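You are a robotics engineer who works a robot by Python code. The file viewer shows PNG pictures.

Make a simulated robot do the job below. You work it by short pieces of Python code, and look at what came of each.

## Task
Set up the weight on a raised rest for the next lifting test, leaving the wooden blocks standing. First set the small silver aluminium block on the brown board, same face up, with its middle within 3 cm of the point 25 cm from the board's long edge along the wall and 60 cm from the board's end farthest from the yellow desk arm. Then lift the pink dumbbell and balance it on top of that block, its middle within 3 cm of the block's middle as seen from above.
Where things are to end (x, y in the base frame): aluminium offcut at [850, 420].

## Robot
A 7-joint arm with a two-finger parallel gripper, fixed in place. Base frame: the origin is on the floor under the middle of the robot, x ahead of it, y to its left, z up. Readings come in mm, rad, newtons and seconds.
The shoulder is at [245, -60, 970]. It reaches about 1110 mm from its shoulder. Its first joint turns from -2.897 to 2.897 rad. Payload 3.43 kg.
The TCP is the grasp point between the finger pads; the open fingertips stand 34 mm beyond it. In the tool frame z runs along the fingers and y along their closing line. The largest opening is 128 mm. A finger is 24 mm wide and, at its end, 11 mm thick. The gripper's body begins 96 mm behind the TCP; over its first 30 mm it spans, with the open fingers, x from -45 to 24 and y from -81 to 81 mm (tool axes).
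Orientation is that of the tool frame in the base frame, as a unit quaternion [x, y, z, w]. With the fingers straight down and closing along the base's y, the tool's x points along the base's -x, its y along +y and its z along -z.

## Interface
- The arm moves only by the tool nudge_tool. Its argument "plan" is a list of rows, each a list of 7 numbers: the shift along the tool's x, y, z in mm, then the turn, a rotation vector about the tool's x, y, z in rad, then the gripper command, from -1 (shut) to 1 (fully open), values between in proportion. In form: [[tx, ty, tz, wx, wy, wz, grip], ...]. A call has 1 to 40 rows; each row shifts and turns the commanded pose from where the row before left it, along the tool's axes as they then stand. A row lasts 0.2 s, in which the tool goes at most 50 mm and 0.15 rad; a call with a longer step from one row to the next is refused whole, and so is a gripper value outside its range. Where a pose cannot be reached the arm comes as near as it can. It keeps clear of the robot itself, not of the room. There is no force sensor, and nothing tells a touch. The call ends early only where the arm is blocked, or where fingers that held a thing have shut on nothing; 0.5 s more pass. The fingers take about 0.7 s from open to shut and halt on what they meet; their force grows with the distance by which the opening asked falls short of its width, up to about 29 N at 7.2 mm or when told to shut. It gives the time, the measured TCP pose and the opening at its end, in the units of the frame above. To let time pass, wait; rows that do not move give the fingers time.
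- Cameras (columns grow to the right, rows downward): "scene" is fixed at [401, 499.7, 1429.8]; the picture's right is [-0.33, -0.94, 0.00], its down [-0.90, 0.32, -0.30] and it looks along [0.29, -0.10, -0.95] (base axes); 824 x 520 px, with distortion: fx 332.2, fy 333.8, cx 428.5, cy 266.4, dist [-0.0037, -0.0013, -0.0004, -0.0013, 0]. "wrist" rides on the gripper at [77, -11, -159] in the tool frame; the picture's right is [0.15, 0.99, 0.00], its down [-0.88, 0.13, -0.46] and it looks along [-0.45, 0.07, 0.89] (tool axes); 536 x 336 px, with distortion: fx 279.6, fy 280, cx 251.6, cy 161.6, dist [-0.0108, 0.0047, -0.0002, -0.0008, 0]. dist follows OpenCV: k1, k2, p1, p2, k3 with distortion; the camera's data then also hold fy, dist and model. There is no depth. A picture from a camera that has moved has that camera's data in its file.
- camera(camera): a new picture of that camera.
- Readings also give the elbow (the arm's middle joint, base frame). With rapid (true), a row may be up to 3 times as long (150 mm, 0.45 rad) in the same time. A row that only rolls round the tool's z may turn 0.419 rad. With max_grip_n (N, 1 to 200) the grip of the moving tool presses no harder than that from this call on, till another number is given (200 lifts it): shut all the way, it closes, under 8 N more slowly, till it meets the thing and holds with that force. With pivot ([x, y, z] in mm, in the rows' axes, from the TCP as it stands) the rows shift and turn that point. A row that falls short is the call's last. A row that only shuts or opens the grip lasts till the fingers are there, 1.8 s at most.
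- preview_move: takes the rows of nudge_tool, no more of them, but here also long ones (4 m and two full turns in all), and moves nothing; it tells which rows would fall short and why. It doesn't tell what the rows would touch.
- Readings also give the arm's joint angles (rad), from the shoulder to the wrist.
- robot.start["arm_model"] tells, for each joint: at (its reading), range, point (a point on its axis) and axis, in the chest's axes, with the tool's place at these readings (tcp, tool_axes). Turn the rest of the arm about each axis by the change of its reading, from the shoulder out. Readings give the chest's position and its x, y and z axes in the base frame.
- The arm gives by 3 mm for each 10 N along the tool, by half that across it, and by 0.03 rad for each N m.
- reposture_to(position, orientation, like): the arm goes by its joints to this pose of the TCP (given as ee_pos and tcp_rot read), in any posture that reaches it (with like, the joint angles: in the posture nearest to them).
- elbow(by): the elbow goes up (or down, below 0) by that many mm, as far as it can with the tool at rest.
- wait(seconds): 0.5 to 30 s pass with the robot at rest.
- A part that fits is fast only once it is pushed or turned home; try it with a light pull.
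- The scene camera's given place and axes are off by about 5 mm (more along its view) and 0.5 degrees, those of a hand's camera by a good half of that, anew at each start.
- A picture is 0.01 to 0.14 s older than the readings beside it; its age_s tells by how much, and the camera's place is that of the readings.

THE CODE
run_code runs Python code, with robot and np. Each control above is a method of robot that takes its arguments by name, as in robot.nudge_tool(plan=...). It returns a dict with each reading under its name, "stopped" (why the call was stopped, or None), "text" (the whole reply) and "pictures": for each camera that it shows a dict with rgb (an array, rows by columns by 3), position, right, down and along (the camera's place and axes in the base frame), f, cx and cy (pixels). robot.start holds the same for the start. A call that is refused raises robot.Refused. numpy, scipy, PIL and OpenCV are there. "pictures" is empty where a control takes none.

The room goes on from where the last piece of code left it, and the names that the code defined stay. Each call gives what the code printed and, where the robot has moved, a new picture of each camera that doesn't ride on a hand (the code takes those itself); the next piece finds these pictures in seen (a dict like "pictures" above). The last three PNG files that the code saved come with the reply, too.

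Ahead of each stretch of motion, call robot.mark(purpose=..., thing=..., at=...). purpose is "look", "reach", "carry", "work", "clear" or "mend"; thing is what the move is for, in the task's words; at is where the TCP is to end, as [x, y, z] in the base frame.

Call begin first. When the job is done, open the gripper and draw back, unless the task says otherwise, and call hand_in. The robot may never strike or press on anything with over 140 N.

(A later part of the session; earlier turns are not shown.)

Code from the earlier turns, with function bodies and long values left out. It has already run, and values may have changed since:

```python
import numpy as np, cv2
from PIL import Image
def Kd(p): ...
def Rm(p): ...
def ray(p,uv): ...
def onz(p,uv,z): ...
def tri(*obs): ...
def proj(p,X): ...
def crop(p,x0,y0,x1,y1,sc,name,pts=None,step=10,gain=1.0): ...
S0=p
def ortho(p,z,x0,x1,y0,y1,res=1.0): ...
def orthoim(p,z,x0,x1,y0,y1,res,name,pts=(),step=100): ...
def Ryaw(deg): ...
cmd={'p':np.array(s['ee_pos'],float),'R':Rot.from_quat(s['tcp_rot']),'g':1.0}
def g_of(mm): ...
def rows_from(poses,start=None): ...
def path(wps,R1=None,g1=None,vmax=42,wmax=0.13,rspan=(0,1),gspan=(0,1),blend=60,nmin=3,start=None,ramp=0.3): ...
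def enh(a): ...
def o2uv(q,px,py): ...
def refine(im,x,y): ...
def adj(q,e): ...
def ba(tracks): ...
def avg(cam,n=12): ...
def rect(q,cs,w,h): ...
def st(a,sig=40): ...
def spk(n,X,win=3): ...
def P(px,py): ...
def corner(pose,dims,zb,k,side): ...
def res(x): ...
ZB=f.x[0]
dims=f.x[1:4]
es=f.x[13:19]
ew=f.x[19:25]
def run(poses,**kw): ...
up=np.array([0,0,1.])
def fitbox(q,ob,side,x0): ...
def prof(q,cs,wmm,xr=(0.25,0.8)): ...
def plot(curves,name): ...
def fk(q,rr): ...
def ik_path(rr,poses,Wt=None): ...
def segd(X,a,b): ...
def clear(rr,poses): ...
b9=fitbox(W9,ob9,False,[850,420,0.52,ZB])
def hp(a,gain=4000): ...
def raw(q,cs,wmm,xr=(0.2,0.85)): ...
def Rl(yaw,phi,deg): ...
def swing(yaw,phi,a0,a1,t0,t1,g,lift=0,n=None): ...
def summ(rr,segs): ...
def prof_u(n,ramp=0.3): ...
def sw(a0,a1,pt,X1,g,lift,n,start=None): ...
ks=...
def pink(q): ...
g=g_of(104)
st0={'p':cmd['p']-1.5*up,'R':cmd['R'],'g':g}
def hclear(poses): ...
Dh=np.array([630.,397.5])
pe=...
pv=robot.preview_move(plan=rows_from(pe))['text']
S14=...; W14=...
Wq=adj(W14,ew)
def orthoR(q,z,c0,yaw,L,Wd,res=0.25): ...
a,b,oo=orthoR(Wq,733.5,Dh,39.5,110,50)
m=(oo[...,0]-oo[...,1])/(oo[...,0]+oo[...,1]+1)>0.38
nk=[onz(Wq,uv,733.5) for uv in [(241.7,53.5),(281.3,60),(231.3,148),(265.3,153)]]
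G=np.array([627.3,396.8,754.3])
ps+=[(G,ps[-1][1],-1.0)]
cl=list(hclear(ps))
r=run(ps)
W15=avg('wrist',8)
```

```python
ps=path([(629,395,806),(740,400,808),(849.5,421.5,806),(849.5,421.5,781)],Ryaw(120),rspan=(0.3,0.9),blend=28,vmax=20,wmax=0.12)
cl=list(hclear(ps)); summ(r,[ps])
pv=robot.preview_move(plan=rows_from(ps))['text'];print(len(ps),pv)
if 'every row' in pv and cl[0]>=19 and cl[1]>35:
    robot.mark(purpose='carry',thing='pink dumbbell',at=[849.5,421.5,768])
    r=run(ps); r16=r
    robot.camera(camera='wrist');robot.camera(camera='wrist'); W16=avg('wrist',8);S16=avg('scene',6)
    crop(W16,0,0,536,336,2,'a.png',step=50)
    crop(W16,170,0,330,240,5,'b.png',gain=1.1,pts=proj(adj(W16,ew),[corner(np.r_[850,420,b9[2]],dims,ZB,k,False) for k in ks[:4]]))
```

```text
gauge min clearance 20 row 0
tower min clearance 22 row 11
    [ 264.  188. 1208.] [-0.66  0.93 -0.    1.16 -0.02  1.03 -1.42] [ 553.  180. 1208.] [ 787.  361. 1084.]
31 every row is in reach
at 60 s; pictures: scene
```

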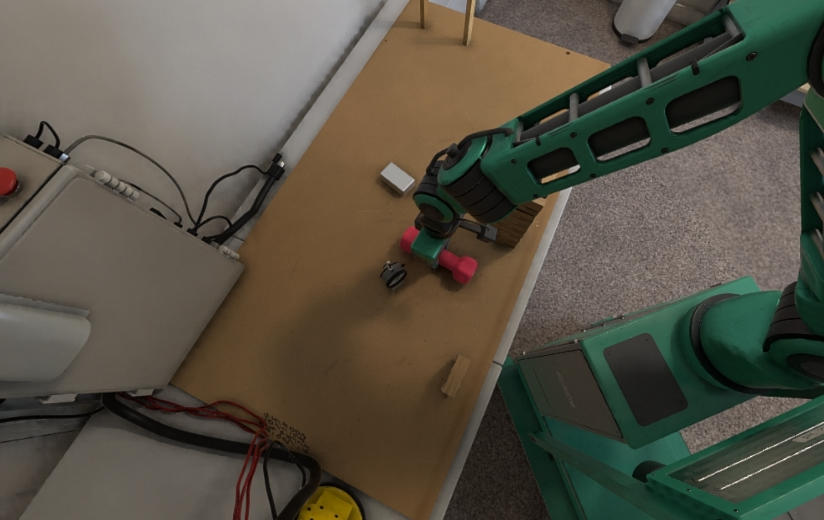

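```python
ps=path([(630,397,810),(735,448,815),(849.5,421.5,808),(849.5,421.5,781)],Ryaw(120),rspan=(0.38,0.92),blend=32,vmax=21,wmax=0.13)
cl=list(hclear(ps)); summ(r,[ps])
pv=robot.preview_move(plan=rows_from(ps))['text'];print(len(ps),pv)
if 'every row' in pv and cl[0]>=15 and cl[1]>35:
    robot.mark(purpose='carry',thing='pink dumbbell',at=[849.5,421.5,768])
    r=run(ps); r16=r
    robot.camera(camera='wrist');robot.camera(camera='wrist'); W16=avg('wrist',8);S16=avg('scene',6)
    crop(W16,0,0,536,336,2,'a.png',step=50)
    crop(W16,170,0,330,240,5,'b.png',gain=1.1,pts=proj(adj(W16,ew),[corner(np.r_[850,420,b9[2]],dims,ZB,k,False) for k in ks[:4]]))
```

```text
gauge min clearance 20 row 0
tower min clearance 48 row 0
    [ 264.  188. 1208.] [-0.67  0.93 -0.04  1.16 -0.07  1.03 -1.38] [ 552.  183. 1208.] [ 789.  359. 1084.]
32 every row is in reach
time: 67.2
ee_pos: [850.3, 420.7, 781.0]
tcp_rot: [0.866, -0.501, 0.0, -0.001]
opening: 33.7
joint angles: [-0.71, 0.934, -0.077, 1.161, -0.105, 1.035, -1.335]
elbow: [542.7, 192.6, 1209.4]
joints allow a turn about the tool's z of: [5.411, -2.618]
chest position: [258.5, -0.7, 966.1]
chest axes: [[0.9999, 0.0, -0.0141], [0.0, 1.0, -0.0002], [0.0141, 0.0002, 0.9999]]
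stopped None cmd [849.5 421.5 781. ] rot err [ 0.0017 -0.001  -0.0018]
frame diff 5.020085583984837
frame diff 0.8149162932536719
at 67 s; pictures: scene, a.png, b.png
```

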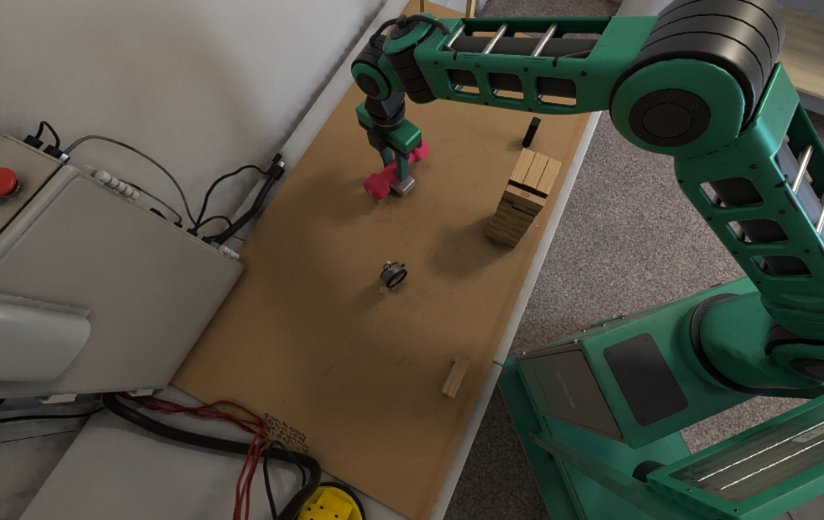

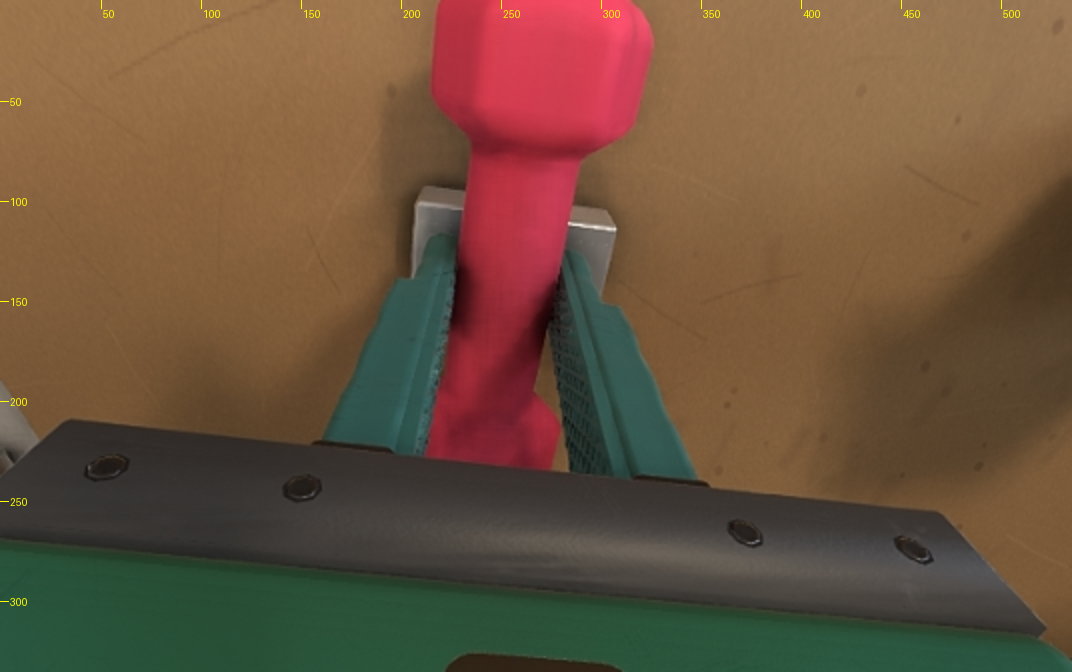

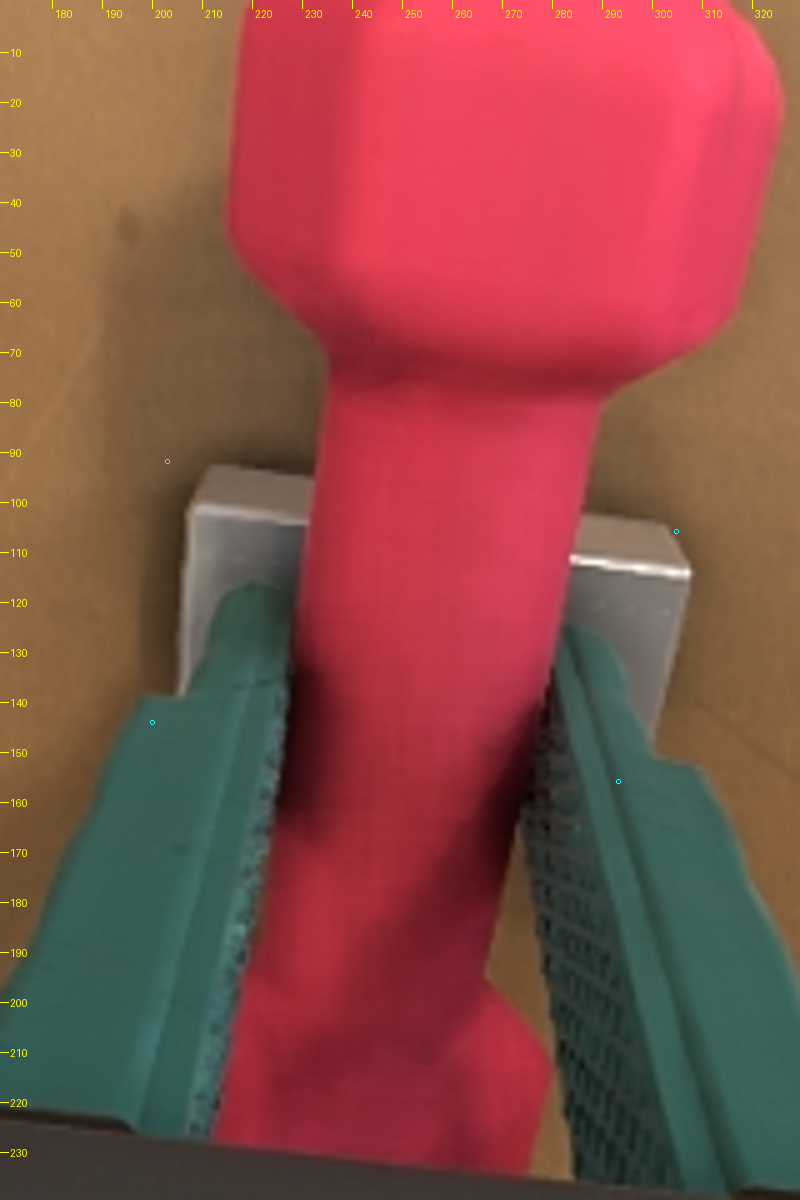

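```python
ob16=[((1,-1,1),(207.3,100.3)),((-1,-1,1),(308,113.3)),((1,-1,0),(211.7,92)),((-1,-1,0),(303.2,104.3))]
b16=fitbox(W16,ob16,False,[846,425,0.52,ZB])
Wq=adj(W16,ew); n16=[(235.3,71.5),(289.7,79.3),(266.4,195)]
for z in (759,761.5,764):
    X=np.array([onz(Wq,uv,z) for uv in n16]); print(z,np.linalg.norm(X[0]-X[1]),np.linalg.norm(X[1]-X[2]),(X[0]+X[2])/2)
crop(S16,352,125,442,215,10,'a.png',gain=1.5)
```

```text
[843.9612129  422.75818371   0.53193292 707.44904455] 30.477511409078936 [ 0.3 -0.2  0.1 -0.  -0.1  0.2 -0.3 -0.   0.2]
759 33.9324838886607 87.0218144298181 [848.79895071 419.43806991 759.        ]
761.5 33.453494495587336 85.79341847110625 [849.46991156 418.60744768 761.5       ]
764 32.97450510251394 84.56502251239445 [850.14087242 417.77682544 764.        ]
at 67 s; pictures: a.png
```

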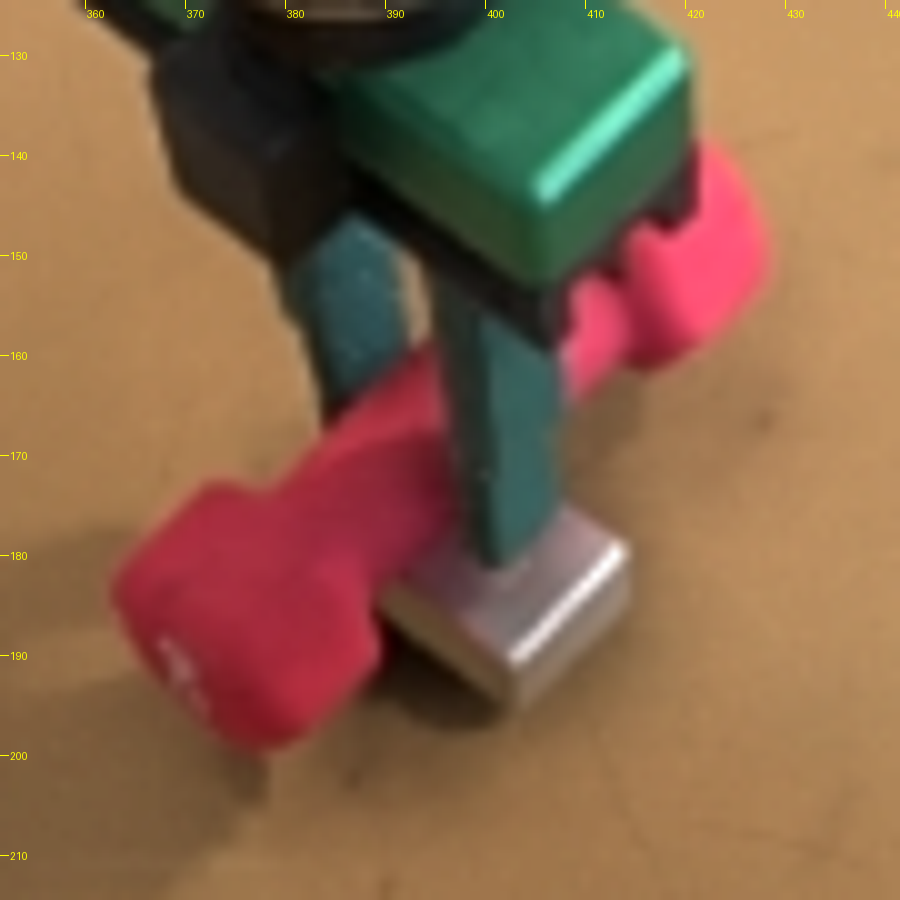

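```python
R_=cmd['R'];ps=[]
for u,z in((0.2,780),(0.55,778),(0.85,775.5),(1,773),(1,771),(1,769.3),(1,768),(1,767),(1,766.5)):
    ps.append((np.array([849.5-5.0*u,421.5+3.6*u,z]),R_,-1.0))
robot.mark(purpose='carry',thing='pink dumbbell',at=[844.5,425.1,766.5])
r=run(ps); r17=r
robot.camera(camera='wrist');robot.camera(camera='wrist'); W17=avg('wrist',8);S17=avg('scene',6)
crop(W17,170,0,330,240,5,'b.png',gain=1.1,pts=list(proj(adj(W17,ew),[corner(b16[:3],dims,b16[3],k,False) for k in ks[:4]]))+n16)
crop(S17,352,125,442,215,10,'a.png',gain=1.5)
```

```text
time: 69.3
ee_pos: [844.5, 424.5, 769.6]
tcp_rot: [0.865, -0.501, 0.0, 0.0]
opening: 33.7
joint angles: [-0.719, 0.941, -0.077, 1.175, -0.101, 1.014, -1.332]
elbow: [540.3, 196.4, 1204.2]
joints allow a turn about the tool's z of: [5.411, -2.618]
chest position: [258.2, -0.8, 966.2]
chest axes: [[0.9999, 0.0, -0.0137], [0.0, 1.0, 0.0], [0.0137, 0.0, 0.9999]]
stopped None cmd [844.5 425.1 766.5] rot err [-0.     -0.     -0.0028]
frame diff 6.920751525112532
frame diff 0.814959858103062
at 69 s; pictures: scene, b.png, a.png
```

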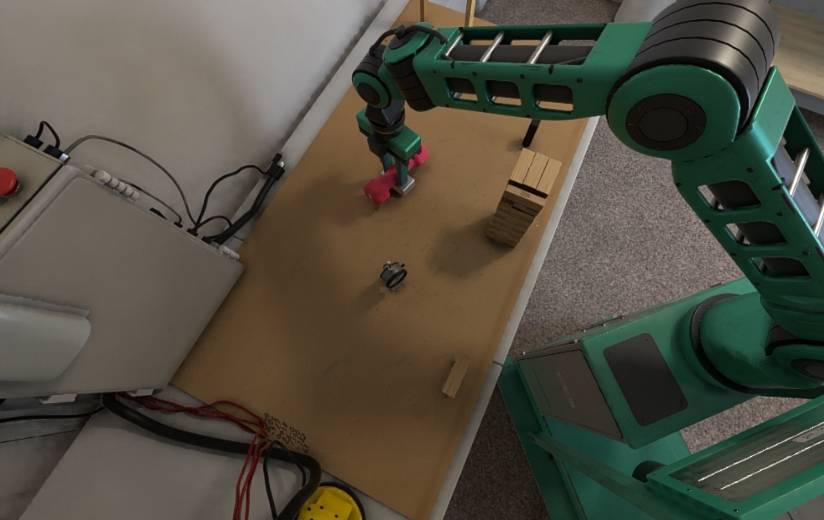

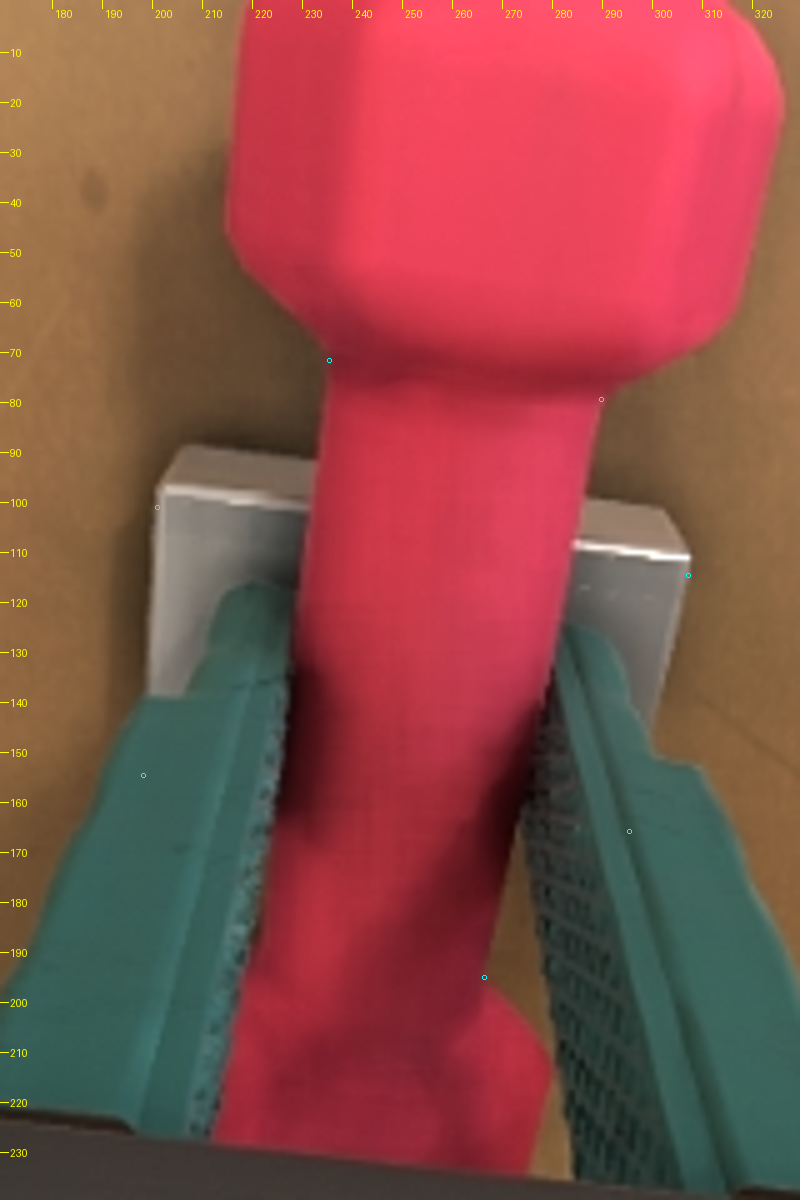

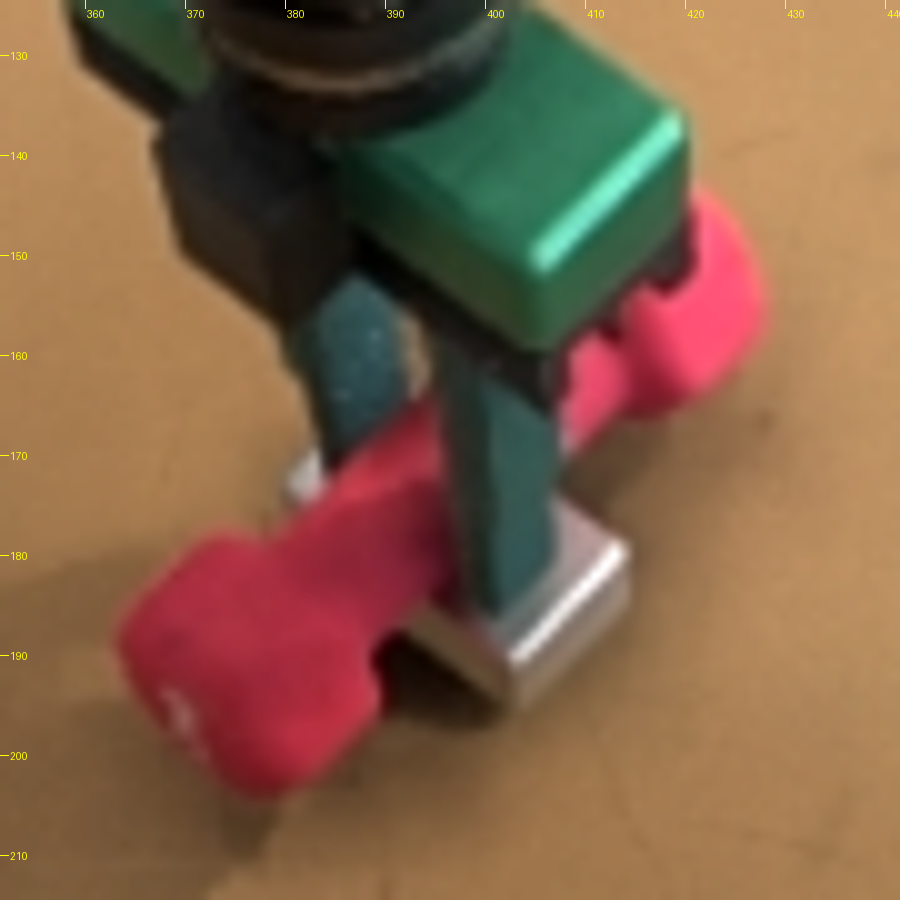

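```python
robot.mark(purpose='clear',thing='pink dumbbell',at=[844.5,425.1,900])
q=cmd['p'].copy()
ps=[(q+dz*up,R_,g_of(o_)) for o_,dz in((27,0),(30.2,0.3),(33.4,0.8),(36.6,1.3),(40,1.8),(45,2.2),(50,2.5))]
r=run(ps); r18=r
def hc(q):
    m=pink(q)>0.38; return [round(float(np.nonzero(m[y,190:330])[0].mean()+190),2) for y in (30,85,90)]
import time
for i in range(5):
    o=robot.camera(camera='wrist'); print(o.get('time'),hc(o['pictures']['wrist'])); time.sleep(0.4)
print('before',hc(W17))
W18=o['pictures']['wrist']
crop(W18,170,0,330,240,5,'b.png',gain=1.1,pts=n16)
```

```text
time: 71.7
ee_pos: [845.7, 423.8, 768.4]
tcp_rot: [0.865, -0.501, 0.0, 0.0]
opening: 50.2
joint angles: [-0.719, 0.942, -0.077, 1.173, -0.103, 1.016, -1.33]
elbow: [540.3, 196.4, 1204.2]
joints allow a turn about the tool's z of: [5.411, -2.618]
chest position: [258.1, -0.8, 966.2]
chest axes: [[0.9999, 0.0, -0.0137], [0.0, 1.0, 0.0], [0.0137, 0.0, 0.9999]]
stopped None cmd [844.5 425.1 769. ] rot err [-0.     -0.     -0.0028]
None [270.5, 262.0, 261.0]
None [270.5, 261.5, 261.0]
None [270.5, 262.0, 261.0]
None [270.5, 261.5, 261.0]
None [270.5, 262.0, 261.0]
before [270.0, 261.0, 260.0]
at 72 s; pictures: scene, b.png
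```

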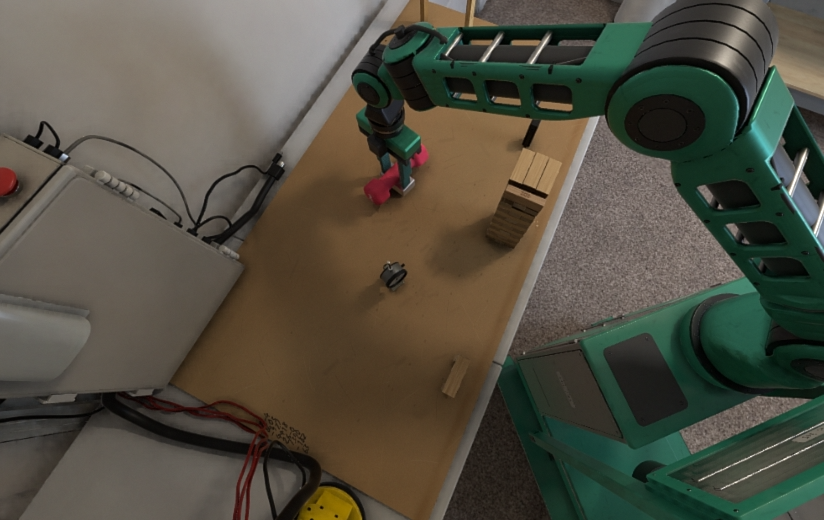

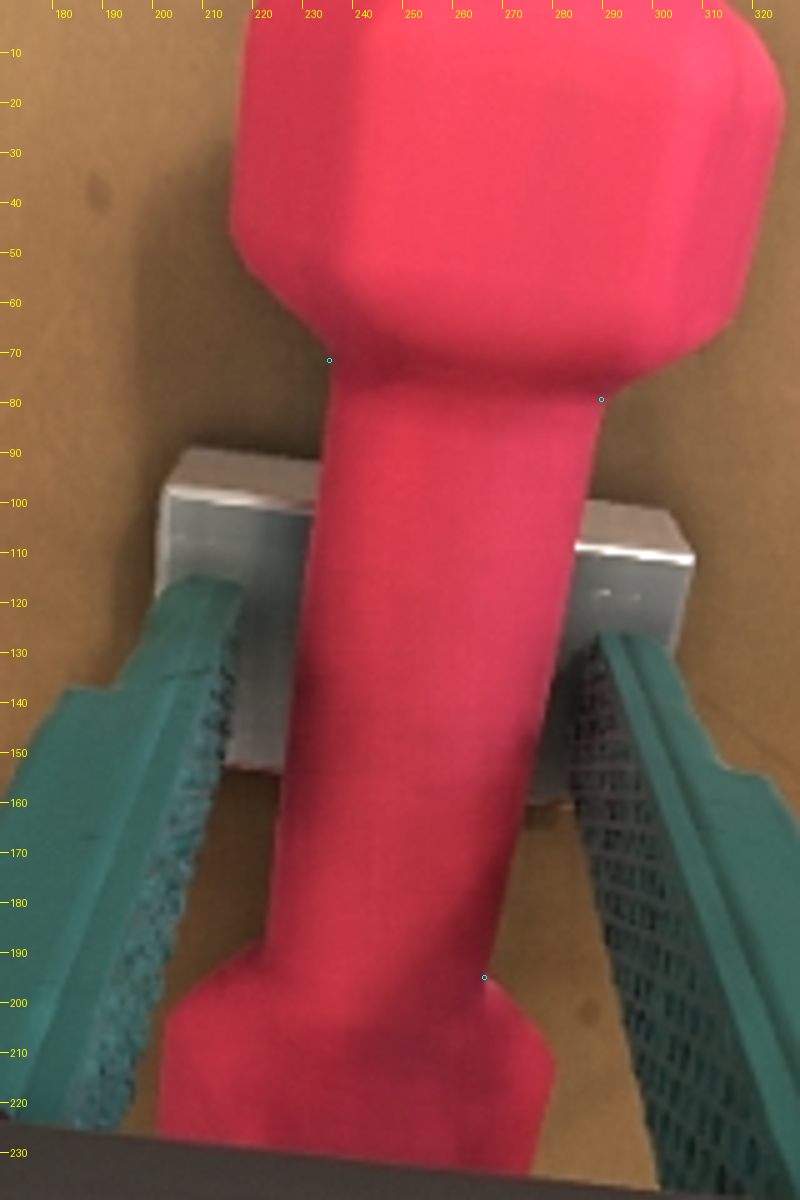

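```python
robot.mark(purpose='clear',thing='pink dumbbell',at=[844.5,425.1,920])
ps=path([(844.5,425.1,920)],None,1.0,gspan=(0.05,0.8),vmax=30)
r=run(ps)
robot.camera(camera='wrist');robot.camera(camera='wrist'); W19=avg('wrist',6);S19=avg('scene',8)
print(robot.wait(seconds=5)['time'])
W20=avg('wrist',10);S20=avg('scene',8)
def cen(q,box):
    x0,y0,x1,y1=box; w=np.clip((pink(q)[y0:y1,x0:x1]-0.25)/0.2,0,1); yy,xx=np.mgrid[y0:y1,x0:x1]; return (w*xx).sum()/w.sum(),(w*yy).sum()/w.sum(),w.sum()
print(cen(S19,(355,135,440,215)),cen(S20,(355,135,440,215)))
print(cen(W19,(200,0,320,200)),cen(W20,(200,0,320,200)))
crop(W20,180,0,340,180,6,'a.png',gain=1.1)
crop(S20,352,125,442,215,10,'b.png',gain=1.4)
Image.fromarray(np.clip(np.abs(S20['rgb'].astype(float)-S0['rgb'])*4,0,255).astype(np.uint8)).resize((1236,780)).save('c.png')
```

```text
time: 73.6
ee_pos: [846.6, 424.6, 918.5]
tcp_rot: [0.867, -0.499, 0.0, -0.002]
opening: 127.9
joint angles: [-0.705, 0.813, -0.061, 1.038, -0.134, 1.276, -1.306]
elbow: [522.3, 173.1, 1252.6]
joints allow a turn about the tool's z of: [5.76, -2.793]
chest position: [258.3, -0.8, 966.1]
chest axes: [[0.9999, 0.0, -0.0138], [0.0, 1.0, 0.0], [0.0138, 0.0, 0.9999]]
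stopped None cmd [844.5 425.1 920. ] rot err [ 0.0035 -0.002   0.0027]
frame diff 16.763022684198056
frame diff 0.8150267612646254
78.6
frame diff 4.145316942075338
frame diff 0.8126291386606921
(np.float64(393.2082200018008), np.float64(176.37128782209066), np.float32(1291.9849)) (np.float64(393.17451152920705), np.float64(176.3589799882024), np.float32(1289.9043))
(np.float64(255.03227297866925), np.float64(78.61248479614926), np.float32(6437.6396)) (np.float64(254.55776794336052), np.float64(78.27567550890534), np.float32(6445.492))
at 79 s; pictures: scene, a.png, b.png, c.png
```

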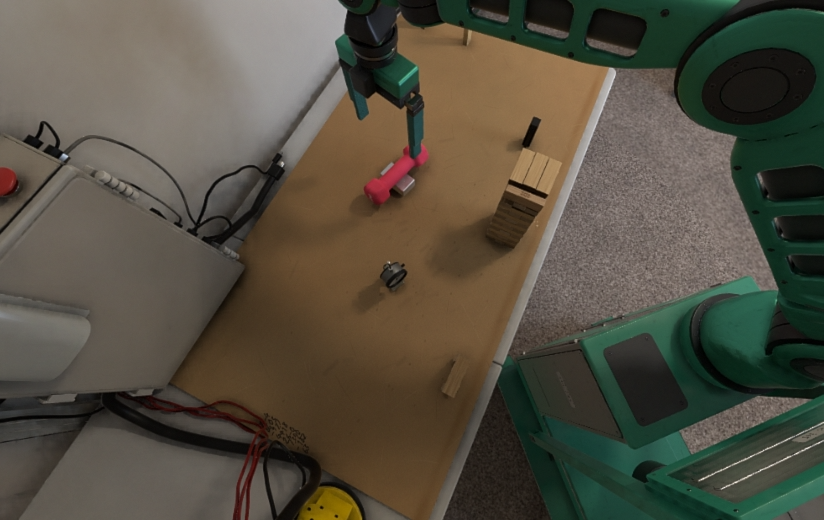

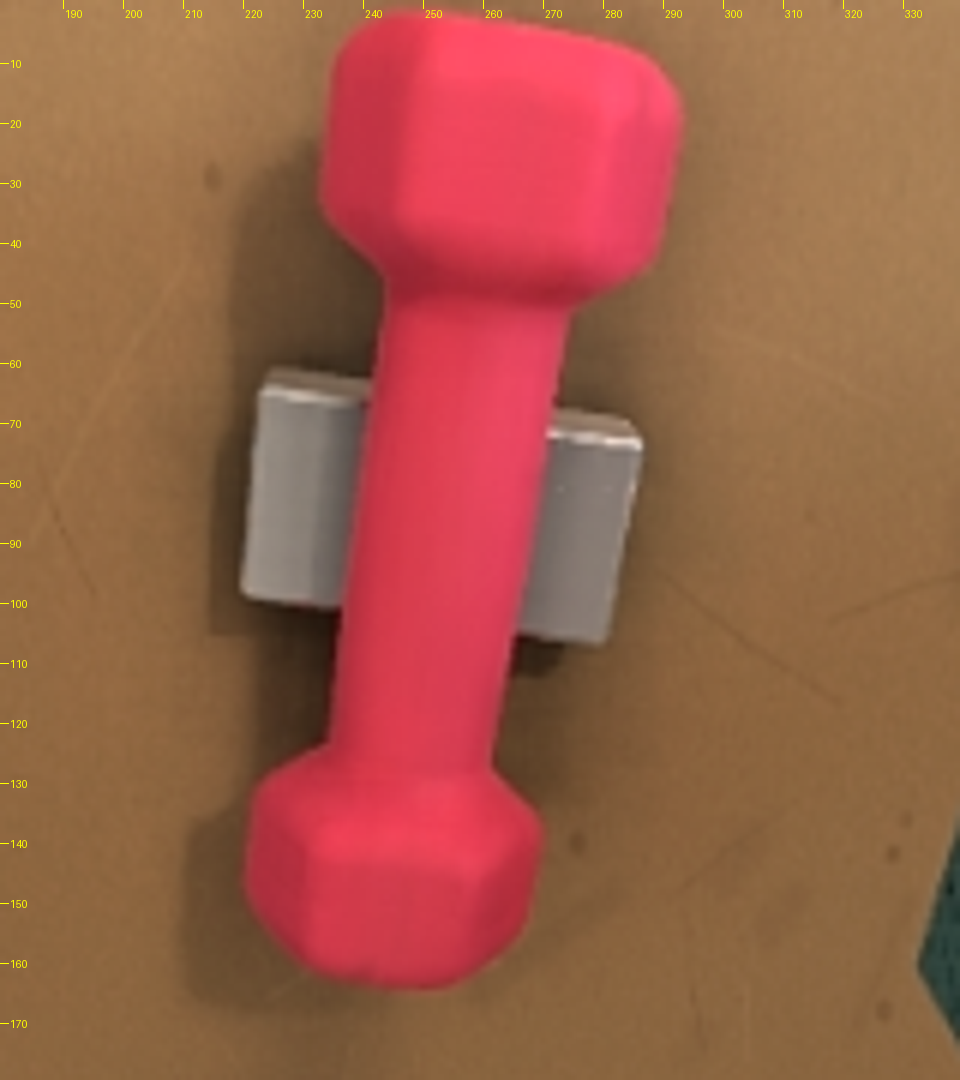

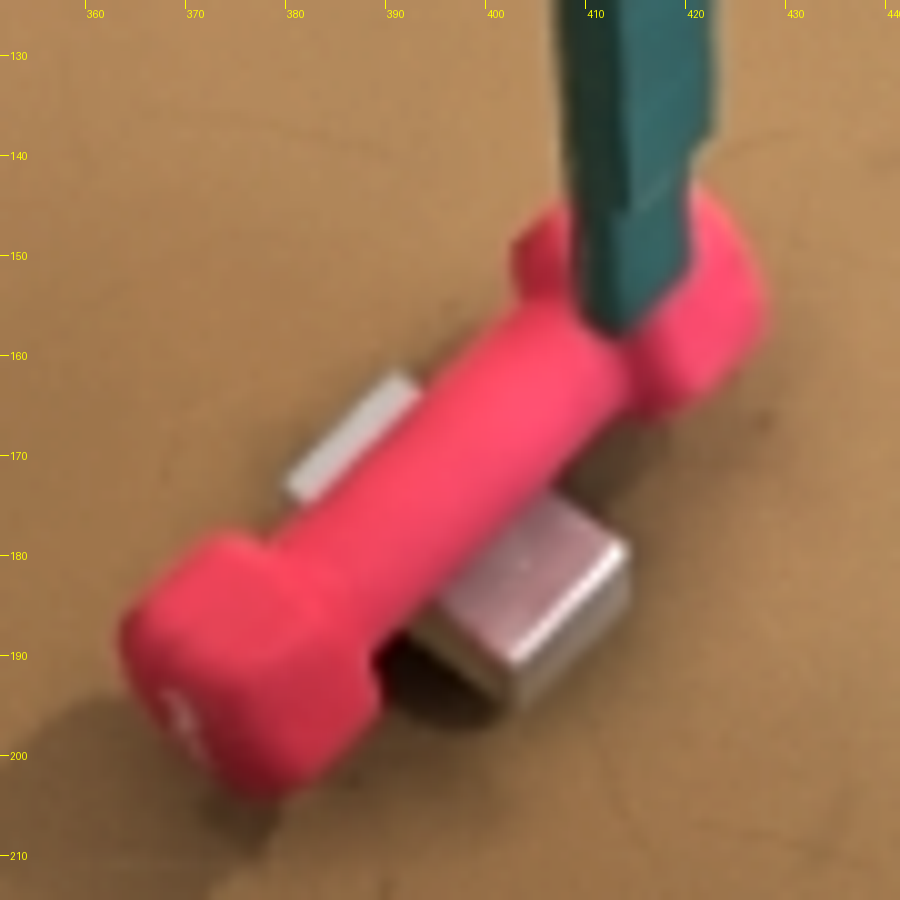

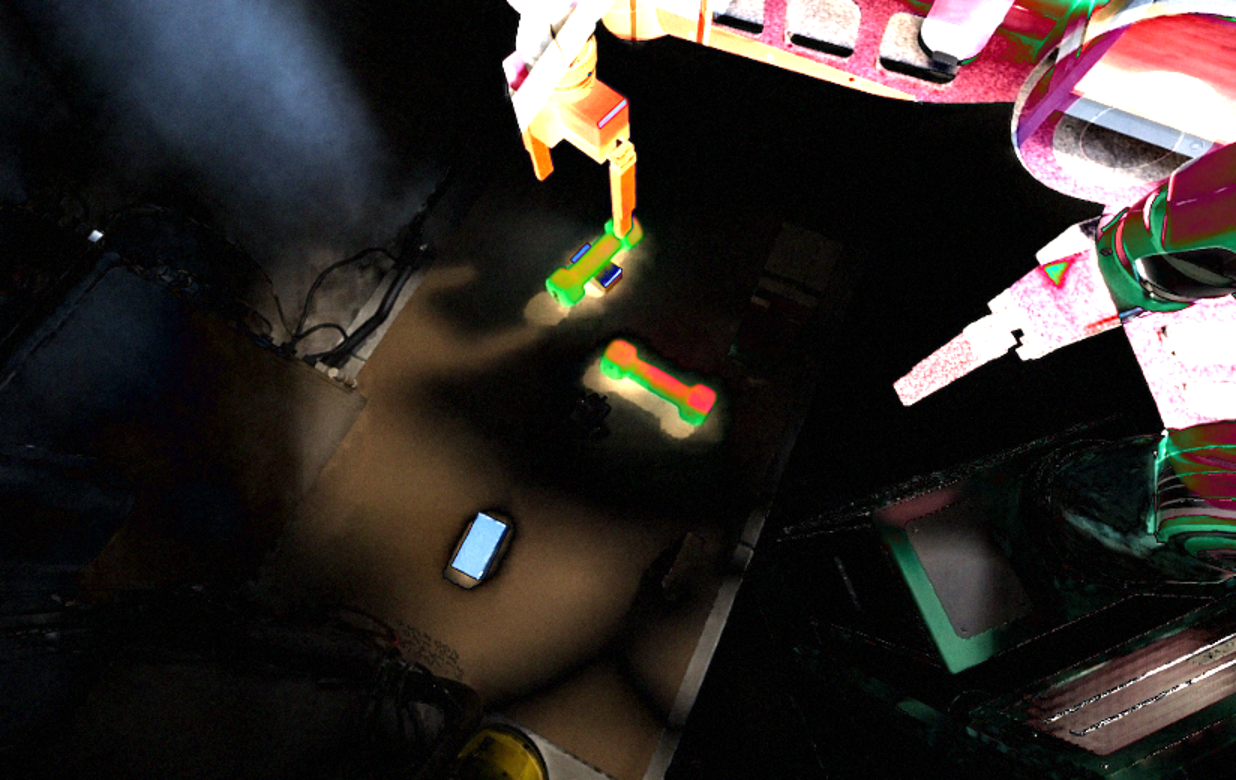

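```python
Wq=adj(W20,ew);Sq=adj(S0,es)
bc_=np.mean([onz(Wq,uv,731.3) for uv in[(222.7,63.5),(286.7,72.3),(280.3,106.8),(219.5,99)]],0)
dc_=np.mean([onz(Wq,uv,748.3) for uv in[(243.7,47),(274.7,51.5),(234.3,123),(261.3,127)]],0)
bs_=np.mean([onz(Sq,uv,731.3) for uv in[(391,161.3),(414.3,179.3),(403,191.3),(379.5,172.8)]],0)
print('block wrist',bc_,'scene',bs_,'dumbbell',dc_,'offset',np.linalg.norm((bc_-dc_)[:2]))
def dl(a,b):
    A,B=onz(Sq,a,ZB)[:2],onz(Sq,b,ZB)[:2];u=(B-A)/np.linalg.norm(B-A);w=bs_[:2]-A;return abs(u[0]*w[1]-u[1]*w[0])
print('from wall edge',dl((409,0),(242,245)),'from far end',dl((476,18),(609.5,63.5)))
```

```text
block wrist [844.56941246 421.34597885 731.3       ] scene [848.69485944 422.89178802 731.3       ] dumbbell [843.72795617 421.04645546 748.3       ] offset 0.8931757674016712
from wall edge 252.6914546380549 from far end 597.5327399000166
at 79 s; pictures: none, as the robot has not moved
```

Request:
hand_in()

```text
Handed in.
```

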